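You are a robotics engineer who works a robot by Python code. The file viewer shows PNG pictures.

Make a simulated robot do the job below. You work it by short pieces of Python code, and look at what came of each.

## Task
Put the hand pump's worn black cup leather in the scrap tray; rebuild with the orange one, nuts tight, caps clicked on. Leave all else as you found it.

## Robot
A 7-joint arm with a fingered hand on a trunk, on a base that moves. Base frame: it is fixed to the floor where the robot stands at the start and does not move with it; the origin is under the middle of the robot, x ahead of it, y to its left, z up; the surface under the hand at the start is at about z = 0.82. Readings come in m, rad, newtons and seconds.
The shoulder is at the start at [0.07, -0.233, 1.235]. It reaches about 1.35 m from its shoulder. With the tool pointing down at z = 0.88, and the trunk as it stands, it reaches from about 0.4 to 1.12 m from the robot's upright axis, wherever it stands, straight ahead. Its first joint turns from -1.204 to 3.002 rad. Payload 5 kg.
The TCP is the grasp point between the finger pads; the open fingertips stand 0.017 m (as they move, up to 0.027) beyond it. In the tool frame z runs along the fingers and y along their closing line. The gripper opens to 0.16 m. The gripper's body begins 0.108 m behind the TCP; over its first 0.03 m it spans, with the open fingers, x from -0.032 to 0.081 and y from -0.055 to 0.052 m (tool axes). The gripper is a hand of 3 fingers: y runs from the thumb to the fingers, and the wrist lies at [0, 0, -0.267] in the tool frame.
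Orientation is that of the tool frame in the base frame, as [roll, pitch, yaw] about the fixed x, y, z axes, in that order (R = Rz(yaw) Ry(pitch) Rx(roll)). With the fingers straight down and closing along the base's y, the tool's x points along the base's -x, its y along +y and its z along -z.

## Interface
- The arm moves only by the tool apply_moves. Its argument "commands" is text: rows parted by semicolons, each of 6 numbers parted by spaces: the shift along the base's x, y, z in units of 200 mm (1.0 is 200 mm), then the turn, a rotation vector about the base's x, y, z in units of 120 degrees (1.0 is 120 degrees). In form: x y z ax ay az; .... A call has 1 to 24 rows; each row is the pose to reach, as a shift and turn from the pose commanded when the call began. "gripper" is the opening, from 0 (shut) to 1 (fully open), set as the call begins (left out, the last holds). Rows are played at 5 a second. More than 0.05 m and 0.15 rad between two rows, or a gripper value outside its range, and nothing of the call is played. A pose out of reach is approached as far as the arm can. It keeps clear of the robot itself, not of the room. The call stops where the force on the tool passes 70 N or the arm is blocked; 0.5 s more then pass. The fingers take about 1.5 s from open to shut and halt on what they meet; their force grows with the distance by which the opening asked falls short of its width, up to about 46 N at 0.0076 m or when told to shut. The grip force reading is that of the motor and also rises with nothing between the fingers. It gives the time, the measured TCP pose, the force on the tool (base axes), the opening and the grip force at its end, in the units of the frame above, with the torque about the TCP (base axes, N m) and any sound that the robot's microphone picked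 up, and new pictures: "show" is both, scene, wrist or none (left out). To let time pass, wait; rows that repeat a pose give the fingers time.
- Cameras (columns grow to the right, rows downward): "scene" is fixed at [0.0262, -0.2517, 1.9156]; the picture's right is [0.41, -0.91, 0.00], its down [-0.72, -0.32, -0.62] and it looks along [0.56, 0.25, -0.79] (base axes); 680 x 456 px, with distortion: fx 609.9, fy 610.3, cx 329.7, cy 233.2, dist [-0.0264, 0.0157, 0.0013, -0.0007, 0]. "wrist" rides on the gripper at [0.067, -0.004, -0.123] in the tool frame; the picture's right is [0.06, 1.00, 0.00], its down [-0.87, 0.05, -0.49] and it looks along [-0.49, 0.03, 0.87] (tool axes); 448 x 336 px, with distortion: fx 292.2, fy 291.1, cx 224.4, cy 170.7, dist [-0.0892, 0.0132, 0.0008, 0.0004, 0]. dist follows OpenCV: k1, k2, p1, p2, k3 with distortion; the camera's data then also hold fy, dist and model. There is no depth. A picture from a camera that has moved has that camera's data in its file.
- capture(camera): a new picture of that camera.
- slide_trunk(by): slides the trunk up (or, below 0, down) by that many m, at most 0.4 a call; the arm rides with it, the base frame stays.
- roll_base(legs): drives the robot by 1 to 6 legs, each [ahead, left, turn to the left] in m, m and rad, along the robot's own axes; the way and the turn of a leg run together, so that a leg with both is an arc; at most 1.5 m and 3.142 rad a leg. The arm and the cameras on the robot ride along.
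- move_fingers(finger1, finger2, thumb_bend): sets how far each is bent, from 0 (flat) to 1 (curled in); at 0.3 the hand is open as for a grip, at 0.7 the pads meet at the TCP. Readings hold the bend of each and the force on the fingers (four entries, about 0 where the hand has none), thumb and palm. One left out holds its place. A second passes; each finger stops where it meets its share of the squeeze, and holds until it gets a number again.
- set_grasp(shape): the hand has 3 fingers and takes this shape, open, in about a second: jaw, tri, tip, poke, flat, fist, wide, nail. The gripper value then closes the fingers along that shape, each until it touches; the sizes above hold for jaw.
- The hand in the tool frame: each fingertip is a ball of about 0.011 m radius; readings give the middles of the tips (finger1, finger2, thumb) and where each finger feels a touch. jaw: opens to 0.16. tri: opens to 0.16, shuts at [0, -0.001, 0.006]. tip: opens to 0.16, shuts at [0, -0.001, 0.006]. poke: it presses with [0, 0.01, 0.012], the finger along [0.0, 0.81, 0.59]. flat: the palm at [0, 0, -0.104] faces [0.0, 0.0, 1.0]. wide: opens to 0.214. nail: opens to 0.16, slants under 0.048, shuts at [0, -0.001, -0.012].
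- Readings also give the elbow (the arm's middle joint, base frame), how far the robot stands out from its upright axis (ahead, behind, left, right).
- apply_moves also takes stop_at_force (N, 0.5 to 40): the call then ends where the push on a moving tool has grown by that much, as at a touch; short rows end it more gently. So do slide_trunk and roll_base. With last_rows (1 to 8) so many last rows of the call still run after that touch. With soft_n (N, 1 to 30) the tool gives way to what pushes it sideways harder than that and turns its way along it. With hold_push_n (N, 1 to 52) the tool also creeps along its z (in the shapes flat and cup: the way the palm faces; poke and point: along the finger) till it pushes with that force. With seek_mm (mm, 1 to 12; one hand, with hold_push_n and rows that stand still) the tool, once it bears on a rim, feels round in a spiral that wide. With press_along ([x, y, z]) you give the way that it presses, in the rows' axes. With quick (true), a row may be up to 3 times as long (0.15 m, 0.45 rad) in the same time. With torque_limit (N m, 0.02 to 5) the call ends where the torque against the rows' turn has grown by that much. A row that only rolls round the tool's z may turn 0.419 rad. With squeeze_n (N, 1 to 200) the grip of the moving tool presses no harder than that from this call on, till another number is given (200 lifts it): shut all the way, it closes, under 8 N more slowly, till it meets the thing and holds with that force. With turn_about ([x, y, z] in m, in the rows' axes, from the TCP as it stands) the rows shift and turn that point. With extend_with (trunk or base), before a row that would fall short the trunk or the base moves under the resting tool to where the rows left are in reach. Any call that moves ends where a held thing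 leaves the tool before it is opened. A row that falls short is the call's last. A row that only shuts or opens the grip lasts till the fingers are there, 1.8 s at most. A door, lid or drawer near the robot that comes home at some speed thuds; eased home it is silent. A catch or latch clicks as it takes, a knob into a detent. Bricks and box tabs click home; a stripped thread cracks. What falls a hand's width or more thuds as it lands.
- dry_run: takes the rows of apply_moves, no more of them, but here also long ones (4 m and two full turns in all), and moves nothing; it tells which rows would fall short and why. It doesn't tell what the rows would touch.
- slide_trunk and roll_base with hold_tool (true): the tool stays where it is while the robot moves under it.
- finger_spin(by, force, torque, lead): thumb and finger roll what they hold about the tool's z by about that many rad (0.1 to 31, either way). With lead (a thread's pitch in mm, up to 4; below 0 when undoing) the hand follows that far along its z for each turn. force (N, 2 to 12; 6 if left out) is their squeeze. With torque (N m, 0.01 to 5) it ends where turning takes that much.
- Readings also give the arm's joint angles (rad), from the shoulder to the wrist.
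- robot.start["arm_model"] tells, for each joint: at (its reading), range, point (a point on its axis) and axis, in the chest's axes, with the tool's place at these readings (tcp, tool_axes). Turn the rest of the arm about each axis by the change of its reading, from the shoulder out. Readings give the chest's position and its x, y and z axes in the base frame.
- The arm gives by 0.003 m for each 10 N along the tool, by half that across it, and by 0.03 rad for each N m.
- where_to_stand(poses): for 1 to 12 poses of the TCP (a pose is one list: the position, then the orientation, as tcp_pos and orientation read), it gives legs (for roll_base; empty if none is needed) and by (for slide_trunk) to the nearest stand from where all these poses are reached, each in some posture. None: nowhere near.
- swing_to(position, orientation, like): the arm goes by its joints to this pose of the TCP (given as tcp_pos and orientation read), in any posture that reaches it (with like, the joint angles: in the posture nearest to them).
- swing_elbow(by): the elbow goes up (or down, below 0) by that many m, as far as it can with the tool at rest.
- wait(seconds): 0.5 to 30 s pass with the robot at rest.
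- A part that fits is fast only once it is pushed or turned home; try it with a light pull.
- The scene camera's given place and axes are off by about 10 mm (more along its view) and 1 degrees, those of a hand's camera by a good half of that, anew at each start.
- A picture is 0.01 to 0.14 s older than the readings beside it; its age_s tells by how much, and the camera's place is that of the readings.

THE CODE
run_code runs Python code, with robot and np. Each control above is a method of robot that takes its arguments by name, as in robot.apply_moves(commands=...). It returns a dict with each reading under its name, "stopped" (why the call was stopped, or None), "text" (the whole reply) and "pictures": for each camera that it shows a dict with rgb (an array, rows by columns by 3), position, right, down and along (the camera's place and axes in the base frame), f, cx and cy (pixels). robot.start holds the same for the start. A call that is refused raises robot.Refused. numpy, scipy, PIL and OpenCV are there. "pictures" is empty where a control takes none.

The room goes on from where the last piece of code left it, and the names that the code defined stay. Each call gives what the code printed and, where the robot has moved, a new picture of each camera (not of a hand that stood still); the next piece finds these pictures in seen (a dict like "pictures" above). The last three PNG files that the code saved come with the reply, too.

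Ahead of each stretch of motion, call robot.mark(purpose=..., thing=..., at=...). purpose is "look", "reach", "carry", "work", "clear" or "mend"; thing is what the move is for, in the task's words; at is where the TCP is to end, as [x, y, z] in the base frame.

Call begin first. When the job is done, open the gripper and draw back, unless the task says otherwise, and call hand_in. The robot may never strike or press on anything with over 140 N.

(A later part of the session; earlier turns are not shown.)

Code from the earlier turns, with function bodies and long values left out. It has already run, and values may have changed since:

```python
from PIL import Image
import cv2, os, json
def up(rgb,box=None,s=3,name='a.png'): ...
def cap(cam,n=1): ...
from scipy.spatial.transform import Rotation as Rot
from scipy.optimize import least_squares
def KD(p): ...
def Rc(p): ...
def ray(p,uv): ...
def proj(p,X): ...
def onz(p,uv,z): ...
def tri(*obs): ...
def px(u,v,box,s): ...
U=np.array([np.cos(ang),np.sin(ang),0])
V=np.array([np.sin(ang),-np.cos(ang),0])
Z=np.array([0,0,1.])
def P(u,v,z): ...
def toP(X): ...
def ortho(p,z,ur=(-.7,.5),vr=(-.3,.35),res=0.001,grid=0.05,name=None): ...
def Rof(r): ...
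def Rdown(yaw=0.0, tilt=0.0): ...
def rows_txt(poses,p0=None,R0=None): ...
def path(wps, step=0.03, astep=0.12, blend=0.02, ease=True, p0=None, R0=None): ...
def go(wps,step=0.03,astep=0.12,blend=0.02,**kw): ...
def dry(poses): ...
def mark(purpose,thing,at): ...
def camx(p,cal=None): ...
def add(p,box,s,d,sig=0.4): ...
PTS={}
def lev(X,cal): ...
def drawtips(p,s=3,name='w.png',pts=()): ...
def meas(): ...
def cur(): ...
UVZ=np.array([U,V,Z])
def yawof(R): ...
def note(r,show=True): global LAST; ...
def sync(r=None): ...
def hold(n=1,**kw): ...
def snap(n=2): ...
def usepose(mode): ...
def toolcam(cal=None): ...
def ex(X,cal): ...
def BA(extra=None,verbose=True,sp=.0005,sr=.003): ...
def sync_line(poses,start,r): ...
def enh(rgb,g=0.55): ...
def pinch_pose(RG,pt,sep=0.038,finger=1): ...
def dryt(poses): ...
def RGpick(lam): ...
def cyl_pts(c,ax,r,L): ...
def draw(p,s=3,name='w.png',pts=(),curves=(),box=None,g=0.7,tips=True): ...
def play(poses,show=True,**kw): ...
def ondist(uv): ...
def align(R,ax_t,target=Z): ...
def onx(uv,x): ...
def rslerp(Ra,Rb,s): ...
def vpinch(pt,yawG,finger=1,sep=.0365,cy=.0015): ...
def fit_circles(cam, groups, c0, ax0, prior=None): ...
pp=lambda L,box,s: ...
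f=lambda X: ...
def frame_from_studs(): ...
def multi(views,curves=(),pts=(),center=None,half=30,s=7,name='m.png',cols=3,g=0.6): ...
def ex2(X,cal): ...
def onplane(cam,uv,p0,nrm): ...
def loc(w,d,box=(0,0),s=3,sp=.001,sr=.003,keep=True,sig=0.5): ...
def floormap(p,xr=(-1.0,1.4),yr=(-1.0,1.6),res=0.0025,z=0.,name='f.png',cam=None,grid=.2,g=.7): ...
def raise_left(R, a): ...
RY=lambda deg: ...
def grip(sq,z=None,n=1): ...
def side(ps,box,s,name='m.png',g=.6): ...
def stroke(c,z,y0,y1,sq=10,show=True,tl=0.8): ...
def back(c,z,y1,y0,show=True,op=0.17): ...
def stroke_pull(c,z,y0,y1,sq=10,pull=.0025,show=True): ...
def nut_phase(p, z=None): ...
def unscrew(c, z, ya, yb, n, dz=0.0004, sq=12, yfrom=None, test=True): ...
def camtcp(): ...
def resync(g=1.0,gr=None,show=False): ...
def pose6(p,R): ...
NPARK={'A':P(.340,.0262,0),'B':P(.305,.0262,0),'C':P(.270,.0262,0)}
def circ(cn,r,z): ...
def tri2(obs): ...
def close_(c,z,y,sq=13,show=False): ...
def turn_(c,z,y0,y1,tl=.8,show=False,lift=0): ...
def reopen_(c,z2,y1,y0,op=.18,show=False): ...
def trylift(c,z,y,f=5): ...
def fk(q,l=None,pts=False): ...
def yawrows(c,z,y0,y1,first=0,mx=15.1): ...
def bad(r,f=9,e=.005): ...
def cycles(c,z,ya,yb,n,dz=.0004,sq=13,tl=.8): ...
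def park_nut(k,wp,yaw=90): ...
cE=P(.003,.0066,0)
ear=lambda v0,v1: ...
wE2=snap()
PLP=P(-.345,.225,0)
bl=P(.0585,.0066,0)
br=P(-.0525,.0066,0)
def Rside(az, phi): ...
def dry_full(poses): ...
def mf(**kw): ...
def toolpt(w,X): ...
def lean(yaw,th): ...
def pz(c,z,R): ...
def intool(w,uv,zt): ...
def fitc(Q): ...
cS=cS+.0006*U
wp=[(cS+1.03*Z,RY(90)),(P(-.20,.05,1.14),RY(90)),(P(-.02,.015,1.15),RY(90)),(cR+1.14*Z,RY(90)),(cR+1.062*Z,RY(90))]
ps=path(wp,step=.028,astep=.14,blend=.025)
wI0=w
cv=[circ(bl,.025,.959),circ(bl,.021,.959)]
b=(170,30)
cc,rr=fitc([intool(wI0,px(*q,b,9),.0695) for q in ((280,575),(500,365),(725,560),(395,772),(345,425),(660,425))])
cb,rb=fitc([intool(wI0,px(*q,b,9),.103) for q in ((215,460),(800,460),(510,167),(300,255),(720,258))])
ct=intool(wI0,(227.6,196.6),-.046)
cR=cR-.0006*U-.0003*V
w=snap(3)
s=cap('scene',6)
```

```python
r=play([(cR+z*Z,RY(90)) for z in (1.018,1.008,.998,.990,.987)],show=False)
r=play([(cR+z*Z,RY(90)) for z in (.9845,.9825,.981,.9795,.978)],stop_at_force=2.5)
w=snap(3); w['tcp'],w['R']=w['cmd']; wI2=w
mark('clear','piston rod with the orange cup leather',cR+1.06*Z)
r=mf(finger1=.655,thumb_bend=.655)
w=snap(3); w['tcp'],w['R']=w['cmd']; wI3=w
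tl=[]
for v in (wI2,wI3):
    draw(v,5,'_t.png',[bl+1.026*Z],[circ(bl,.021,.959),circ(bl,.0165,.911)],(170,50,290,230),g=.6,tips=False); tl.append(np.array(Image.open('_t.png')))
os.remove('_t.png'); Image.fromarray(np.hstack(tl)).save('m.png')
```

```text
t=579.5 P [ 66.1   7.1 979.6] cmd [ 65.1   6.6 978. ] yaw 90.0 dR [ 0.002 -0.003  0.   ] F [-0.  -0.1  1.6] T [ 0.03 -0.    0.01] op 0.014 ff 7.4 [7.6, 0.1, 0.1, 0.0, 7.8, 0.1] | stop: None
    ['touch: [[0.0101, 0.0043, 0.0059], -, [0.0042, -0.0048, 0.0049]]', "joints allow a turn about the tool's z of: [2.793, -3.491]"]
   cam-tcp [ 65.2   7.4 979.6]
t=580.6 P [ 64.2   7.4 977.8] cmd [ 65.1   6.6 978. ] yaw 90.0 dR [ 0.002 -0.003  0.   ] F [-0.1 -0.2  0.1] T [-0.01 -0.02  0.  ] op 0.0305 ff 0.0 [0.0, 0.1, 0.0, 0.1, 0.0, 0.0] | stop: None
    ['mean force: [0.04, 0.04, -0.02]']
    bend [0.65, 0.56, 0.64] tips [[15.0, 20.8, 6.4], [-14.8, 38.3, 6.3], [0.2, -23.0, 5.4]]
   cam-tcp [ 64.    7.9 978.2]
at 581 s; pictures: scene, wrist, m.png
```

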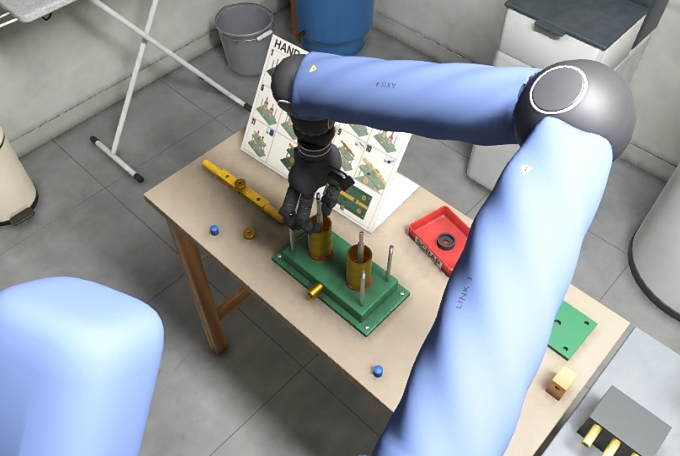

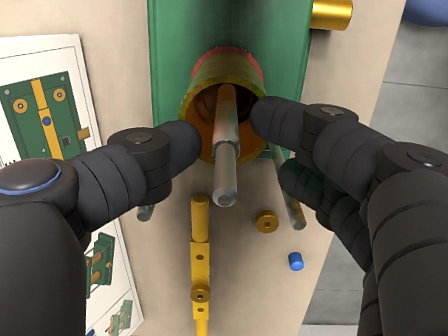

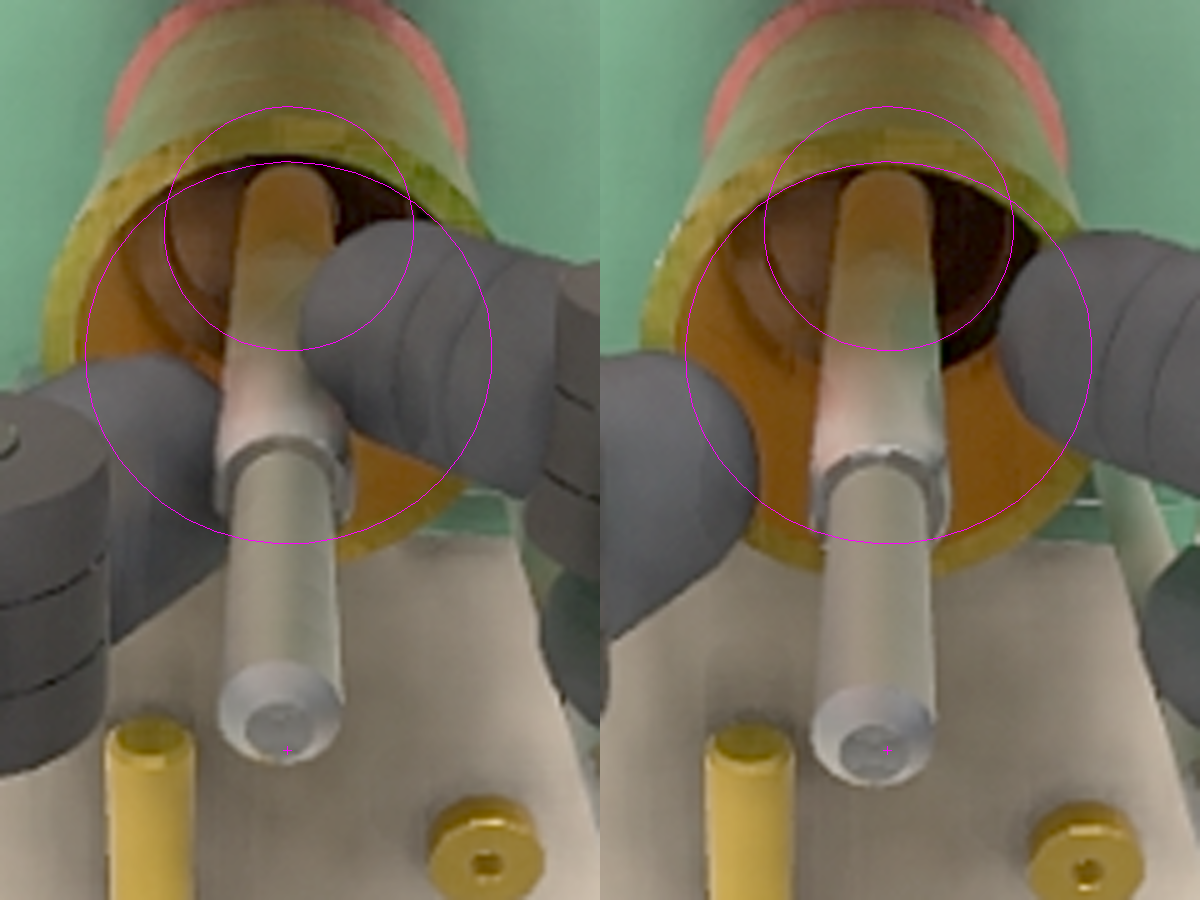

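```python
wp=[(cR+1.075*Z,RY(90)),(P(-.10,.07,1.08),RY(90)),(PLP+.97*Z+.02*U-.015*V,RY(90)),(PLP+.908*Z,RY(90))]
ps=path(wp,step=.04,astep=.14,blend=.02)
print(len(ps),dryt(ps[:24])); print(np.round([toP(p)*1000 for p,_ in ps],0).tolist())
mark('reach','top plate',PLP+.857*Z)
r=play(ps,gripper=.36)
w=snap(); w['tcp'],w['R']=w['cmd']; wE5=w
off=PLP+.857*Z-(cE+.9935*Z)
draw(w,3,'w.png',[bl+.967*Z+off,br+.967*Z+off,PTS['A']-.0165*Z+off,PTS['B']-.0165*Z+off],[np.array(ear(-.0136,-.0056))+off,np.array(ear(.0188,.0268))+off])
s=cap('scene',8); sR=s
cv=[]
for b in (bl,br): cv+=[circ(b,.025,.959)]
draw(s,10,'s.png',[PTS[k] for k in 'ABCD']+[bl+1.026*Z,br+1.026*Z],cv,(280,185,400,300),g=.7)
```

```text
18 every row is in reach
[[65.0, 7.0, 999.0], [65.0, 7.0, 1036.0], [59.0, 9.0, 1071.0], [25.0, 22.0, 1076.0], [-10.0, 36.0, 1077.0], [-45.0, 49.0, 1078.0], [-80.0, 62.0, 1079.0], [-113.0, 78.0, 1073.0], [-143.0, 96.0, 1059.0], [-172.0, 115.0, 1045.0], [-201.0, 133.0, 1031.0], [-231.0, 151.0, 1016.0], [-260.0, 169.0, 1002.0], [-289.0, 188.0, 988.0], [-318.0, 206.0, 972.0], [-334.0, 217.0, 941.0], [-342.0, 222.0, 918.0], [-345.0, 225.0, 908.0]]
t=585.2 P [-345.6  224.6  906.7] cmd [-345.  225.  908.] yaw 90.0 dR [ 0.002 -0.003  0.   ] F [ 0.1 -0.1  0.9] T [0.06 0.03 0.01] op 0.0578 ff 0.1 [0.0, 0.0, 0.1, 0.1, 0.0, 0.1] | stop: None
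    ["joints allow a turn about the tool's z of: [3.316, -2.618]"]
   cam-tcp [-343.3  225.9  908.3]
at 585 s; pictures: scene, wrist, w.png, s.png
```

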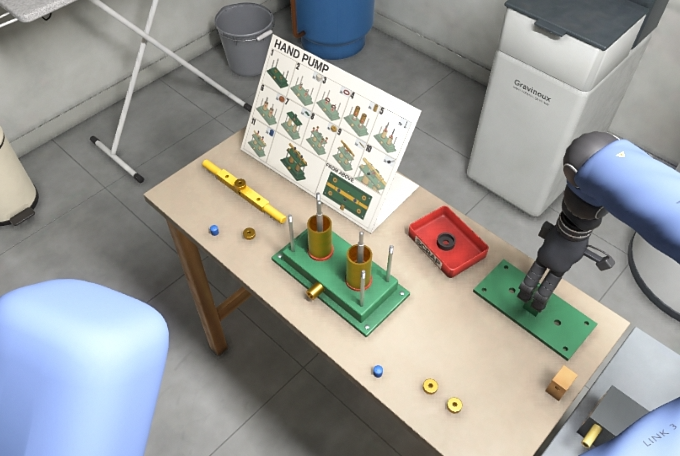

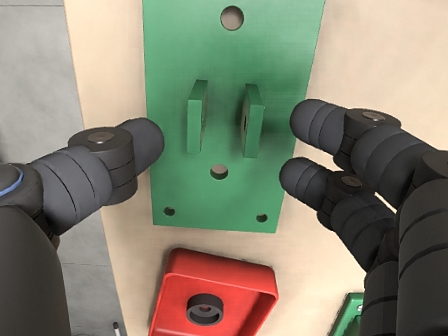

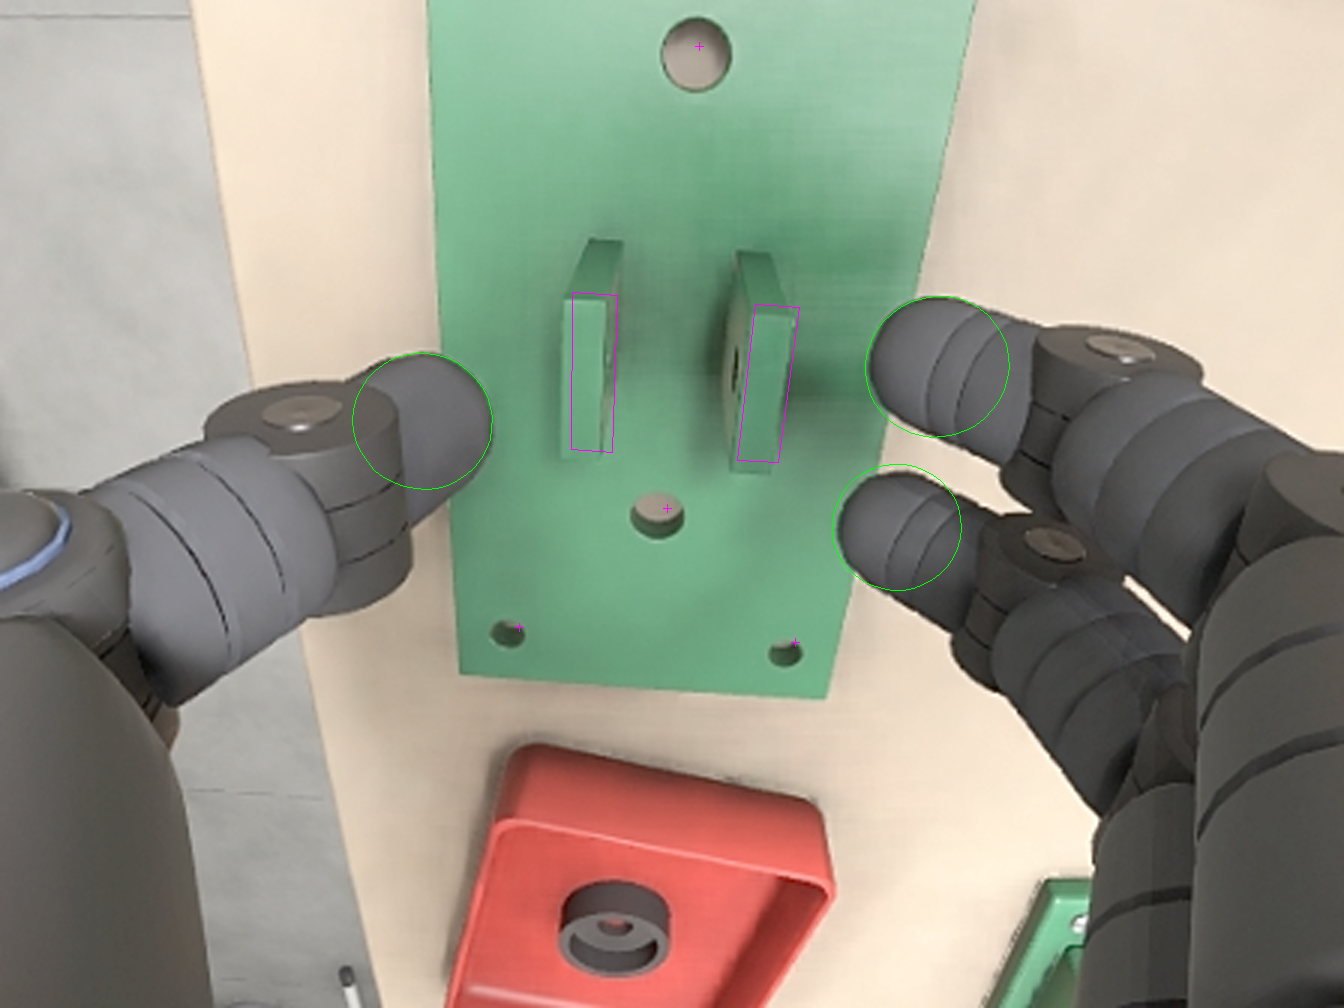

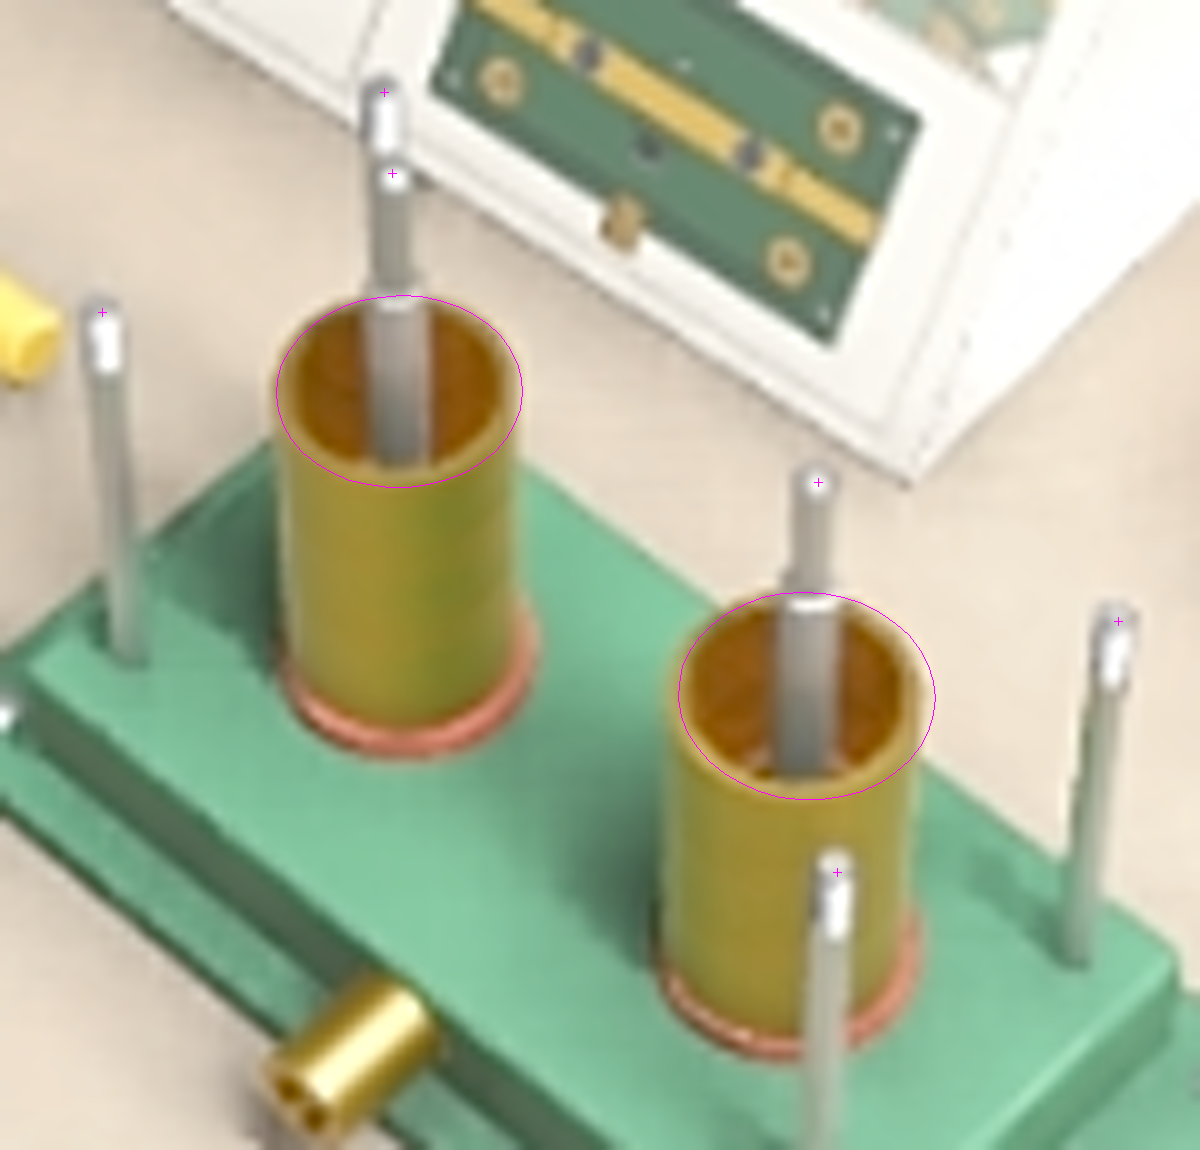

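```python
g=PLP+.0012*U+.0007*V
r=go([(g+.8575*Z,RY(90.3))],step=.018,show=False)
r=hold(2,gripper=0.0,squeeze_n=42)
wE6=snap(); wE6['tcp'],wE6['R']=wE6['cmd']
wp=[(g+.95*Z,RY(90.3)),(P(-.30,.17,1.05),RY(90)),(P(-.13,.035,1.10),RY(90)),(cE+1.10*Z-.015*U,RY(90)),(cE+1.074*Z,RY(90))]
ps=path(wp,step=.03,astep=.14,blend=.02)
ps=[(g+.862*Z,RY(90.3))]+ps
print(len(ps),dryt(ps[::2])); print(np.round([toP(p)*1000 for p,_ in ps],0).tolist())
```

```text
t=588.0 P [-343.8  224.3  856.2] cmd [-343.8  225.7  857.5] yaw 90.5 dR [ 0.005 -0.002  0.003] F [0.6 1.3 0.1] T [ 0.1   0.01 -0.03] op 0.0366 ff 41.9 [18.9, 18.6, 0.1, 0.0, 39.2, 0.0] | stop: None
    ['mean force: [0.07, -0.1, -0.14]', 'touch: [[0.0151, 0.021, 0.0071], [-0.0145, 0.0215, 0.0056], [-0.0002, -0.02, 0.0043]]', "joints allow a turn about the tool's z of: [3.316, -2.618]"]
   cam-tcp [-342.   225.7  857.5]
22 every row is in reach
[[-344.0, 226.0, 862.0], [-344.0, 226.0, 874.0], [-344.0, 226.0, 904.0], [-344.0, 226.0, 934.0], [-338.0, 219.0, 962.0], [-328.0, 205.0, 986.0], [-317.0, 192.0, 1011.0], [-307.0, 178.0, 1035.0], [-290.0, 162.0, 1053.0], [-267.0, 144.0, 1060.0], [-244.0, 126.0, 1066.0], [-222.0, 108.0, 1073.0], [-199.0, 90.0, 1080.0], [-176.0, 72.0, 1086.0], [-153.0, 53.0, 1093.0], [-129.0, 37.0, 1099.0], [-101.0, 28.0, 1100.0], [-72.0, 21.0, 1100.0], [-43.0, 14.0, 1100.0], [-14.0, 8.0, 1096.0], [-1.0, 7.0, 1082.0], [3.0, 7.0, 1074.0]]
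at 588 s; pictures: scene, wrist
```

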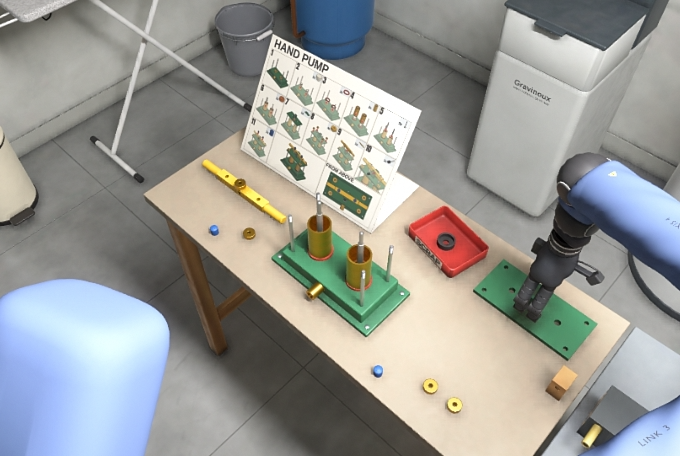

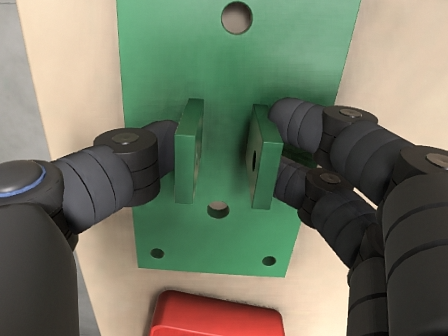

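```python
mark('carry','top plate',cE+.993*Z)
r=play(ps)
w=snap(3); w['tcp'],w['R']=w['cmd']; wE7=w
draw(w,3,'w.png',[bl+1.026*Z,br+1.026*Z],[],g=.7,tips=False)
s=cap('scene',6); up(enh(s['rgb'],.7),(260,150,420,310),6,'s.png')
```

```text
t=592.9 P [   3.6    6.5 1073.9] cmd [   3.     6.6 1074. ] yaw 89.9 dR [ 0.    -0.002 -0.001] F [ 0.6 -0.5 -6.9] T [0.03 0.01 0.  ] op 0.0364 ff 42.0 [18.9, 19.4, 0.0, 0.0, 38.3, 0.0] | stop: None
    ['touch: [[0.0145, 0.0216, 0.0064], [-0.0154, 0.021, 0.0058], [-0.0001, -0.0198, 0.0042]]', "joints allow a turn about the tool's z of: [2.793, -3.491]"]
   cam-tcp [   4.2    6.2 1076.3]
at 593 s; pictures: scene, wrist, w.png, s.png
```

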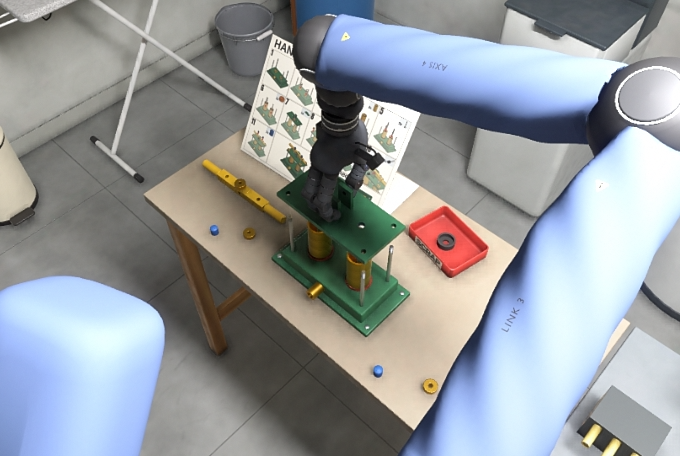

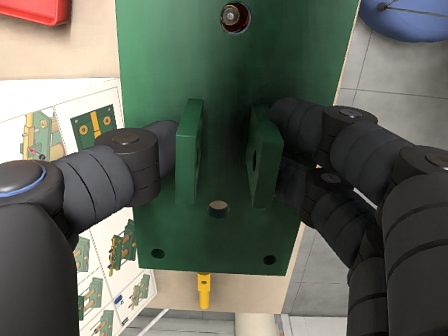

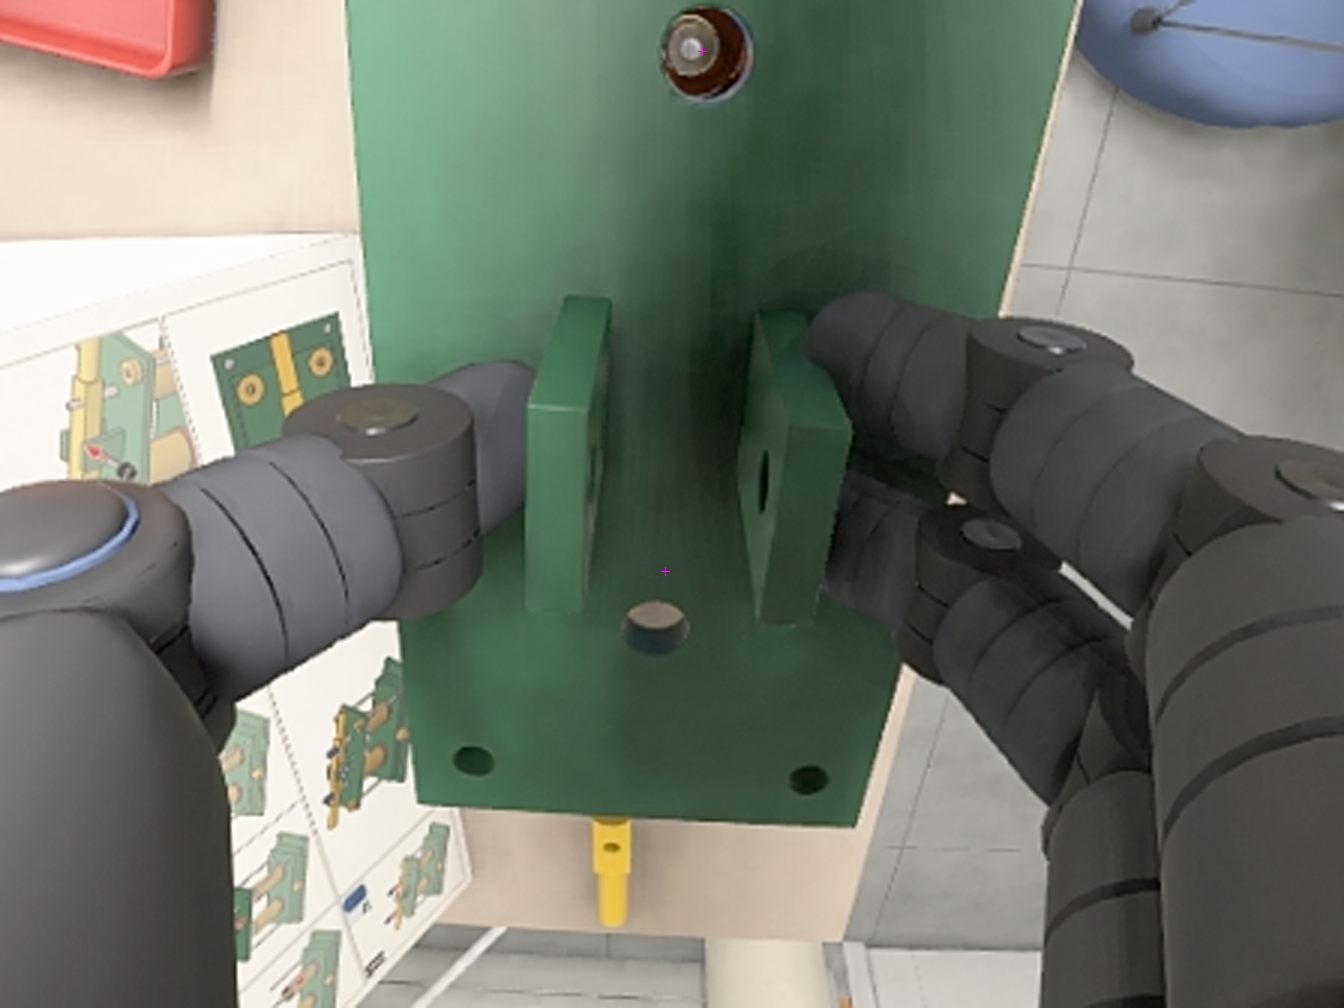

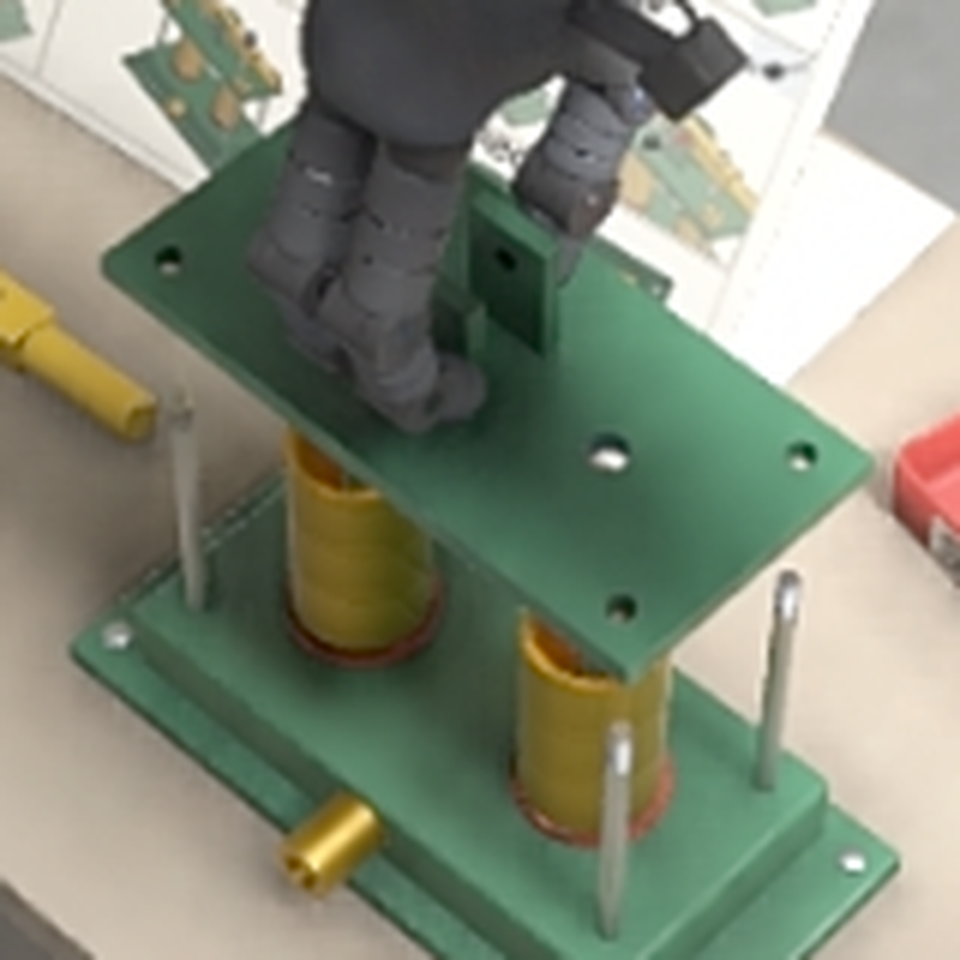

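```python
PL=np.array([[-55.5,0,0],[55.5,0,0],[98.45,40.3,0],[98.45,-40.2,0],[115.2,55.1,0],[115.2,-55.1,0],[-15.7,20.2,48],[-15.7,-20.2,48]])/1000
PLw=np.array([p[0]*U+p[1]*V+p[2]*Z for p in PL])
def fitplate(w,uv,s=3):
    uv=np.array([px(*q,(0,0),s) for q in uv]); cx=camx(w); c0=w['tcp']-.0265*Z
    def f(x): return np.r_[(proj(cx,c0+x[:3]+Rot.from_rotvec(x[3:]).apply(PLw))-uv).ravel()/.4,x[3:]/.02]
    s_=least_squares(f,np.zeros(6),x_scale=.001); print('off',(UVZ@s_.x[:3]*1000).round(2),'rot deg',np.degrees(UVZ@s_.x[3:]).round(2),'res',(s_.fun[:-3]*.4).round(1)); return s_.x
x_old=fitplate(wE2,[(700,68),(655,628),(480,759),(809,776),(424,803),(857,823),(525,421),(839,437)])
x_new=fitplate(wE7,[(707,53),(656,628),(474,761),(809,779),(418,803),(856,827),(529,406),(851,428)])
print('right rod tip seen at',(toP(onz(camx(wE7),px(692,48,(0,0),3),1.026))*1000).round(1),' earlier',(toP(onz(camx(wE2),px(699,83,(0,0),3),1.026))*1000).round(1),(toP(onz(camx(wE2),px(654,728,(0,0),3),1.026))*1000).round(1))
```

```text
off [ 1.61  1.05 -0.53] rot deg [-0.68 -0.16 -0.35] res [-0.4 -0.1  0.3  0.8 -0.1  0.2  0.  -0.2  0.3 -0.3 -0.3 -0.2  0.1 -0.7  0.   0.5]
off [-0.66  0.56  1.53] rot deg [-0.85  0.25 -0.96] res [ 0.1 -0.  -0.1  0.4  0.1 -0.2  0.1 -0.2 -0.   0.3  0.  -0.1 -0.  -0.2 -0.1  0.2]
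right rod tip seen at [ -52.9    8.4 1026. ]  earlier [ -50.8    7.8 1026. ] [  57.6    7.6 1026. ]
at 593 s; pictures: none, as the robot has not moved
```

```python
cP=cE+.0003*U+.0008*V; yP=91.0
r=play([(cP+z*Z,RY(yP)) for z in (1.070,1.065,1.060,1.054,1.047,1.040,1.034)],stop_at_force=5)
w=snap(3); w['tcp'],w['R']=w['cmd']; wE8=w
draw(w,3,'w.png',[bl+1.026*Z,br+1.026*Z],[],g=.7,tips=False)
s=cap('scene',6); up(enh(s['rgb'],.7),(260,150,420,310),6,'s.png')
```

```text
t=595.0 P [   4.4    7.  1033.5] cmd [   3.3    7.4 1034. ] yaw 90.9 dR [ 0.006 -0.002 -0.001] F [ 1.2 -0.2 -7.3] T [-0.03  0.    0.  ] op 0.0363 ff 42.2 [18.6, 19.5, 0.0, 0.0, 38.1, 0.0] | stop: None
    ['touch: [[0.0146, 0.0207, 0.0061], [-0.015, 0.0213, 0.0058], [0.0001, -0.0202, 0.0041]]', "joints allow a turn about the tool's z of: [2.793, -3.491]"]
   cam-tcp [   5.3    7.  1034.7]
at 595 s; pictures: scene, wrist, w.png, s.png
```

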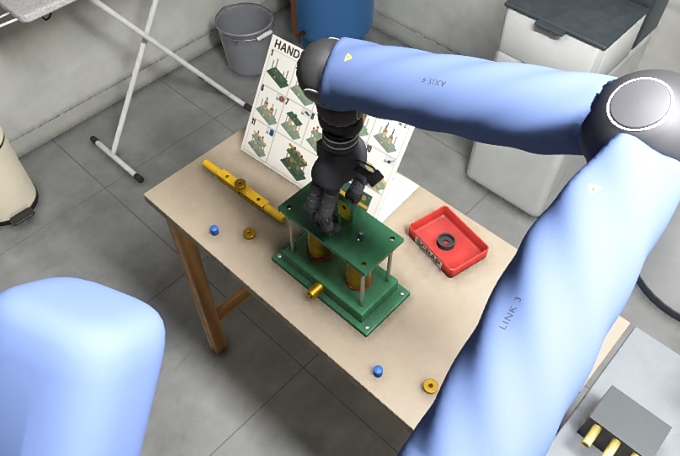

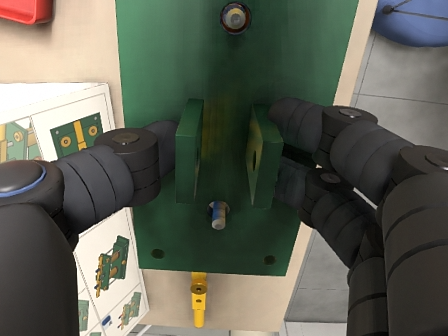

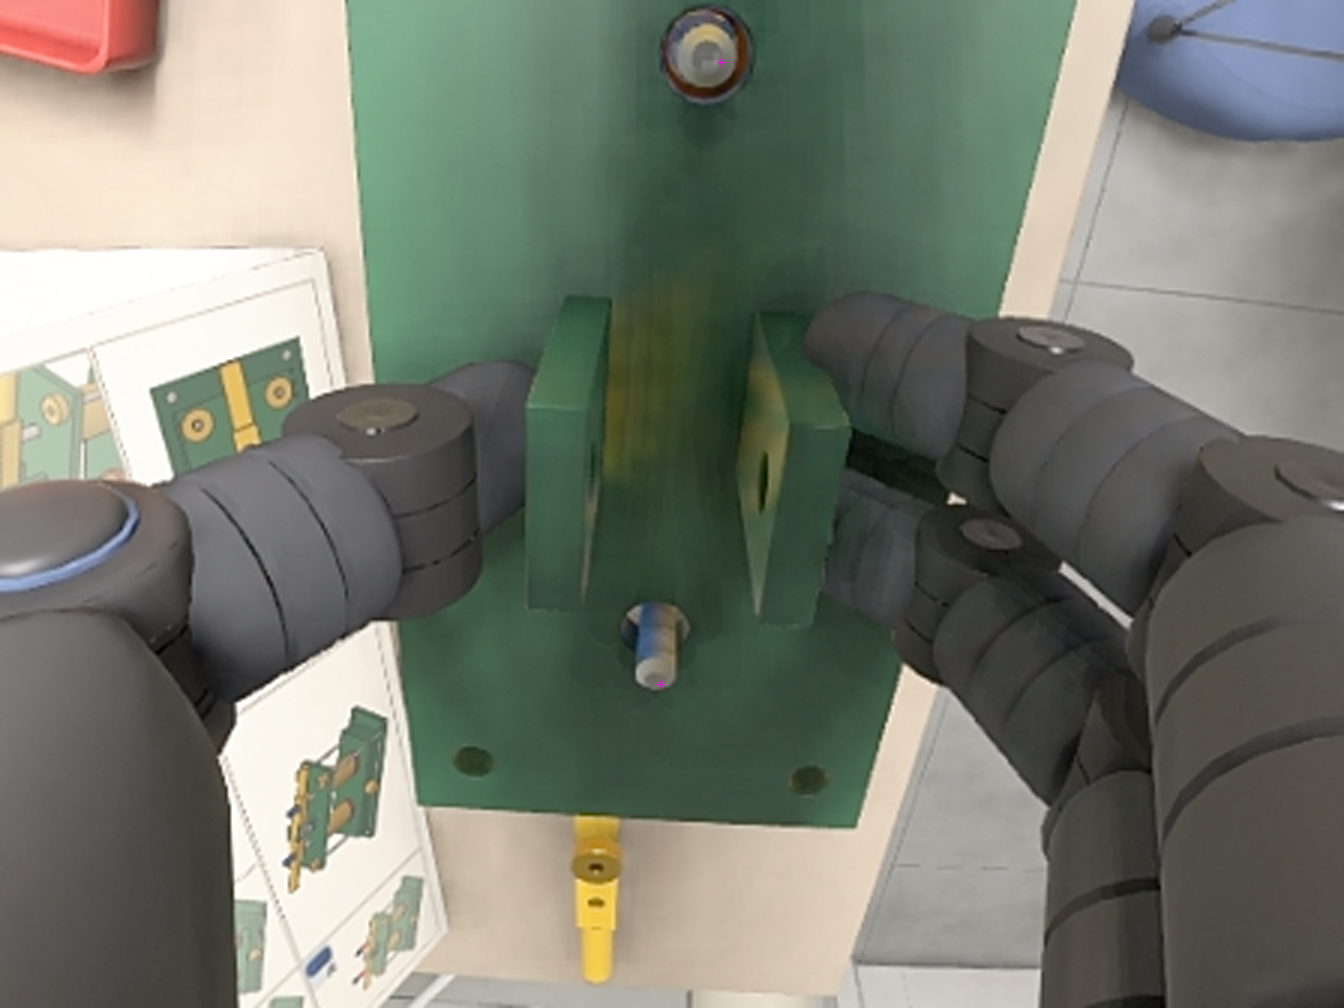

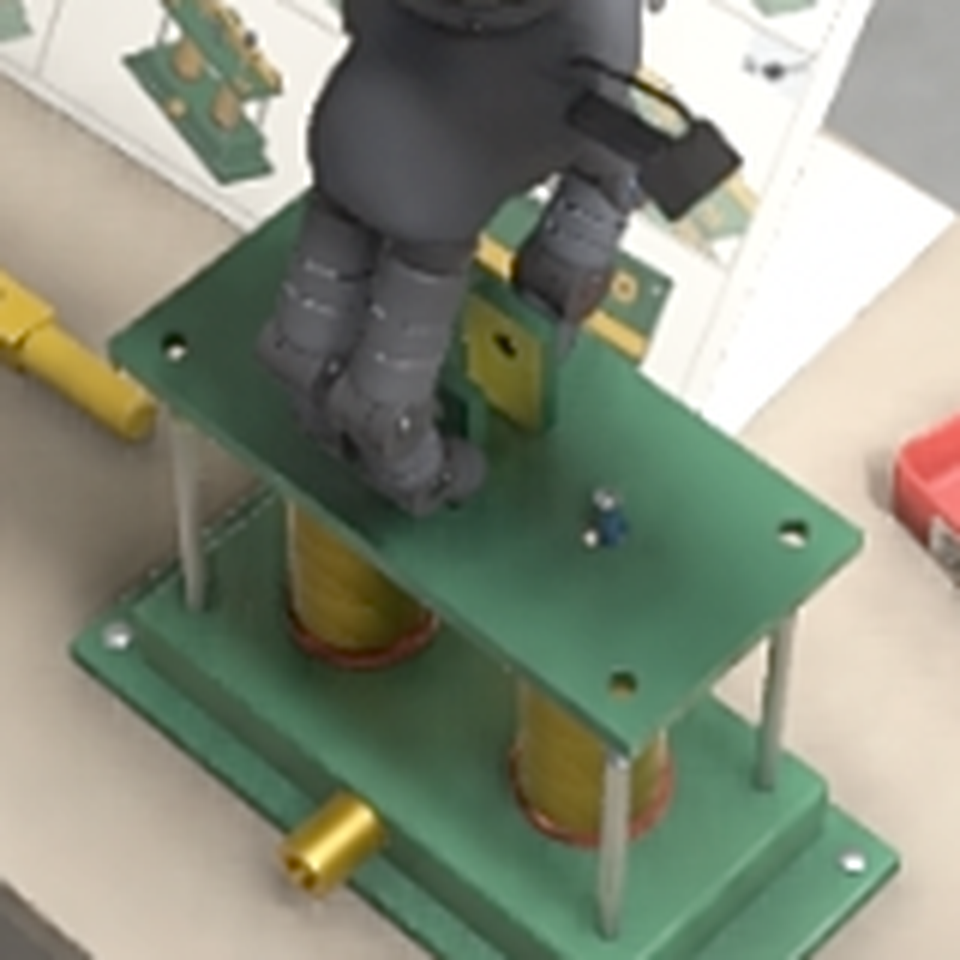

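```python
cP=cP-.0007*U
r=play([(cP+z*Z,RY(yP)) for z in (1.031,1.027,1.0235,1.0205,1.018,1.015,1.011,1.006,1.001,.997,.994,.992,.990)],stop_at_force=6)
w=snap(3); w['tcp'],w['R']=w['cmd']; wE9=w
draw(w,3,'w.png',[PTS[k] for k in 'AB'],[],g=.7,tips=False)
s=cap('scene',6); up(enh(s['rgb'],.7),(260,150,420,310),6,'s.png')
```

```text
t=598.5 P [  3.1   7.  993.8] cmd [  2.6   7.4 993.8] yaw 91.0 dR [ 0.007 -0.002 -0.   ] F [ 1.2 -0.2 -4.7] T [ 0.14  0.01 -0.02] op 0.0363 ff 42.3 [18.9, 20.2, 0.1, 0.0, 38.6, 0.1] | stop: stopped in row 13: the force on the tool changed by as much as was asked; the commanded pose now lies on the row's line, as far along as the tool got
    ['touch: [[0.0151, 0.0217, 0.0055], [-0.0153, 0.0219, 0.006], [0.0006, -0.02, 0.004]]', "joints allow a turn about the tool's z of: [2.793, -3.491]", "stopped in row 13: the force on the tool changed by as much as was asked; the commanded pose now lies on the row's line, as far along as the tool got"]
   cam-tcp [  1.9   8.5 993.9]
at 598 s; pictures: scene, wrist, w.png, s.png
```

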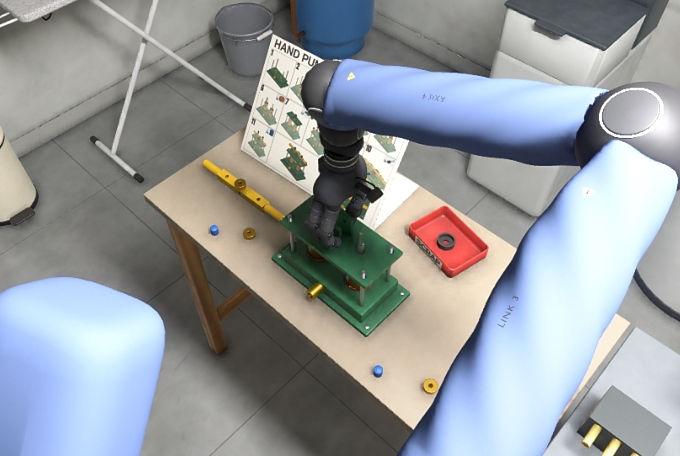

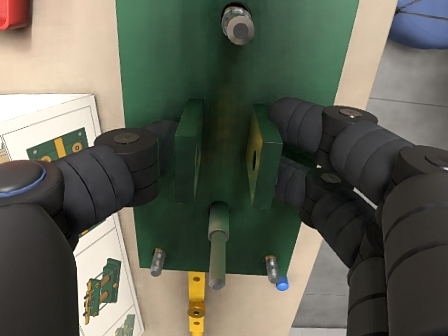

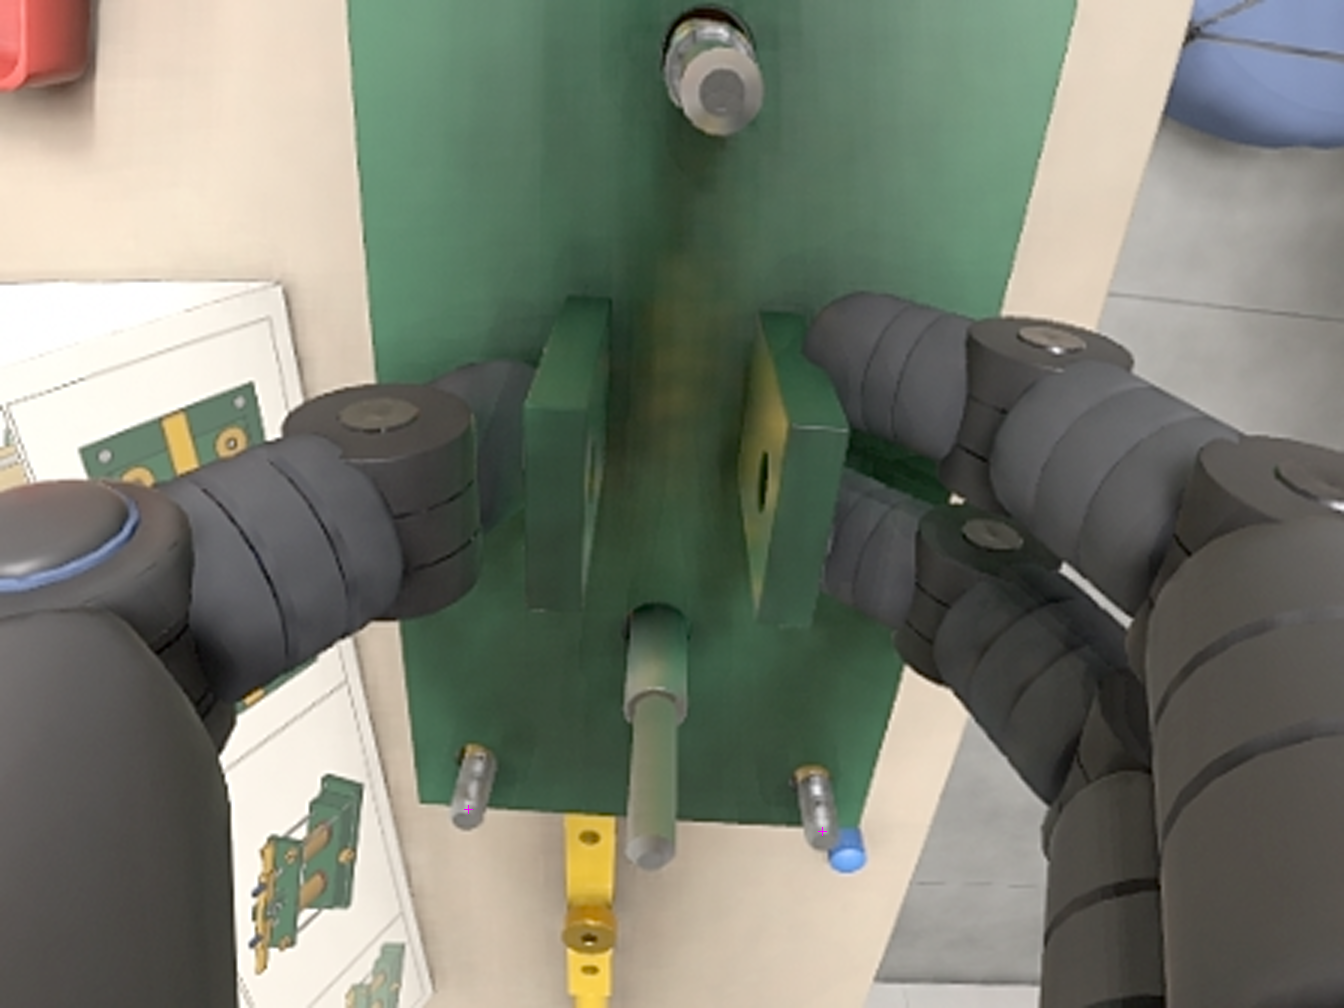

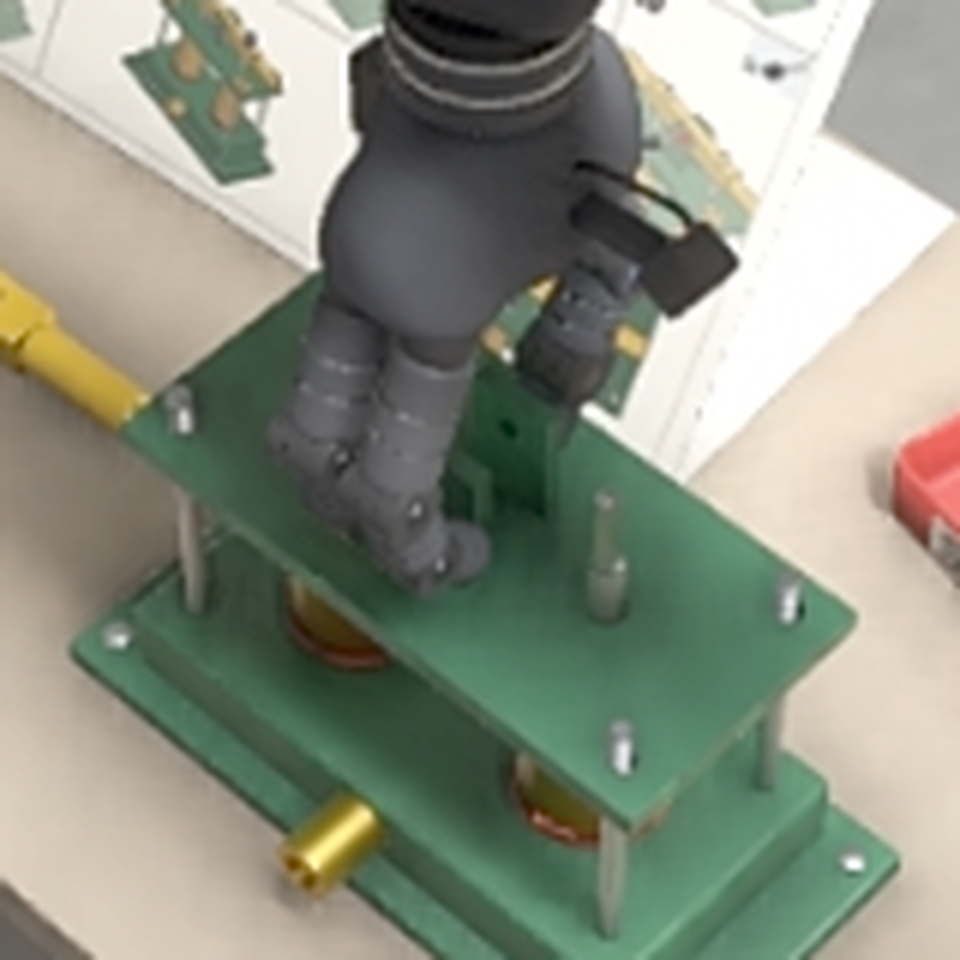

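```python
cP=cP+.0006*U
r=play([(cP+.9915*Z,RY(yP))]*2)
mark('clear','top plate',cP+1.06*Z)
r=hold(1,gripper=.36)
w=snap(3); w['tcp'],w['R']=w['cmd']; wE10=w
X=NPARK['D']+.0012*U-.0003*V
wp=[(cP+1.065*Z,RY(90)),(P(-.15,-.02,1.065),RY(90)),(X+.95*Z+.012*U,RY(90)),(X+.864*Z,RY(90))]
ps=path(wp,step=.04,astep=.14,blend=.018)
print(len(ps),dryt(ps[:24])); print(np.round([toP(p)*1000 for p,_ in ps],0).tolist())
mark('reach','nut',X+.839*Z)
r=play(ps[:3],show=False)
r=play(ps[3:],gripper=.2)
w=snap(); w['tcp'],w['R']=w['cmd']
draw(w,6,'w.png',[X+.834*Z],[circ(X,.014,.834)],(140,50,320,190))
s=cap('scene',6); draw(s,8,'s.png',[PTS[k] for k in ('A','B','C','D','pNL','pNR','eL','eR')],[],(270,180,420,300))
```

```text
t=598.9 P [  3.4   7.  993.6] cmd [  3.2   7.4 991.5] yaw 90.9 dR [ 0.007 -0.002 -0.001] F [-1.1 -0.2 -0.9] T [0.15 0.02 0.01] op 0.0363 ff 41.9 [19.0, 20.4, 0.0, 0.0, 39.2, 0.0] | stop: None
    ['touch: [[0.0148, 0.0212, 0.0061], [-0.0146, 0.021, 0.0056], [-0.0007, -0.0199, 0.004]]', "joints allow a turn about the tool's z of: [2.793, -3.491]"]
t=601.3 P [  2.5   7.  993.6] cmd [  3.2   7.4 991.5] yaw 90.9 dR [ 0.004 -0.002 -0.001] F [-0.7 -0.3  0.1] T [0.01 0.01 0.03] op 0.0578 ff 0.1 [0.0, 0.0, 0.0, 0.0, 0.0, 0.0] | stop: None
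    ['mean force: [-0.17, 0.94, -0.87]', "joints allow a turn about the tool's z of: [2.793, -3.491]"]
   cam-tcp [  3.5   8.1 994. ]
14 every row is in reach
[[3.0, 7.0, 1013.0], [3.0, 7.0, 1052.0], [-29.0, 2.0, 1065.0], [-67.0, -5.0, 1065.0], [-105.0, -12.0, 1065.0], [-143.0, -19.0, 1064.0], [-175.0, -28.0, 1043.0], [-203.0, -36.0, 1019.0], [-232.0, -45.0, 994.0], [-260.0, -54.0, 969.0], [-283.0, -60.0, 939.0], [-289.0, -60.0, 901.0], [-292.0, -60.0, 876.0], [-294.0, -60.0, 864.0]]
t=606.3 P [-291.8  -59.6  862.5] cmd [-293.8  -60.3  864. ] yaw 89.9 dR [-0.    -0.001 -0.001] F [-0.3 -0.3 -0.7] T [-0.02  0.03 -0.02] op 0.0314 ff 0.1 [0.1, 0.0, 0.0, 0.0, 0.0, 0.0] | stop: None
    ["joints allow a turn about the tool's z of: [2.618, -3.142]"]
   cam-tcp [-292.9  -59.   863.4]
at 606 s; pictures: scene, wrist, w.png, s.png
```

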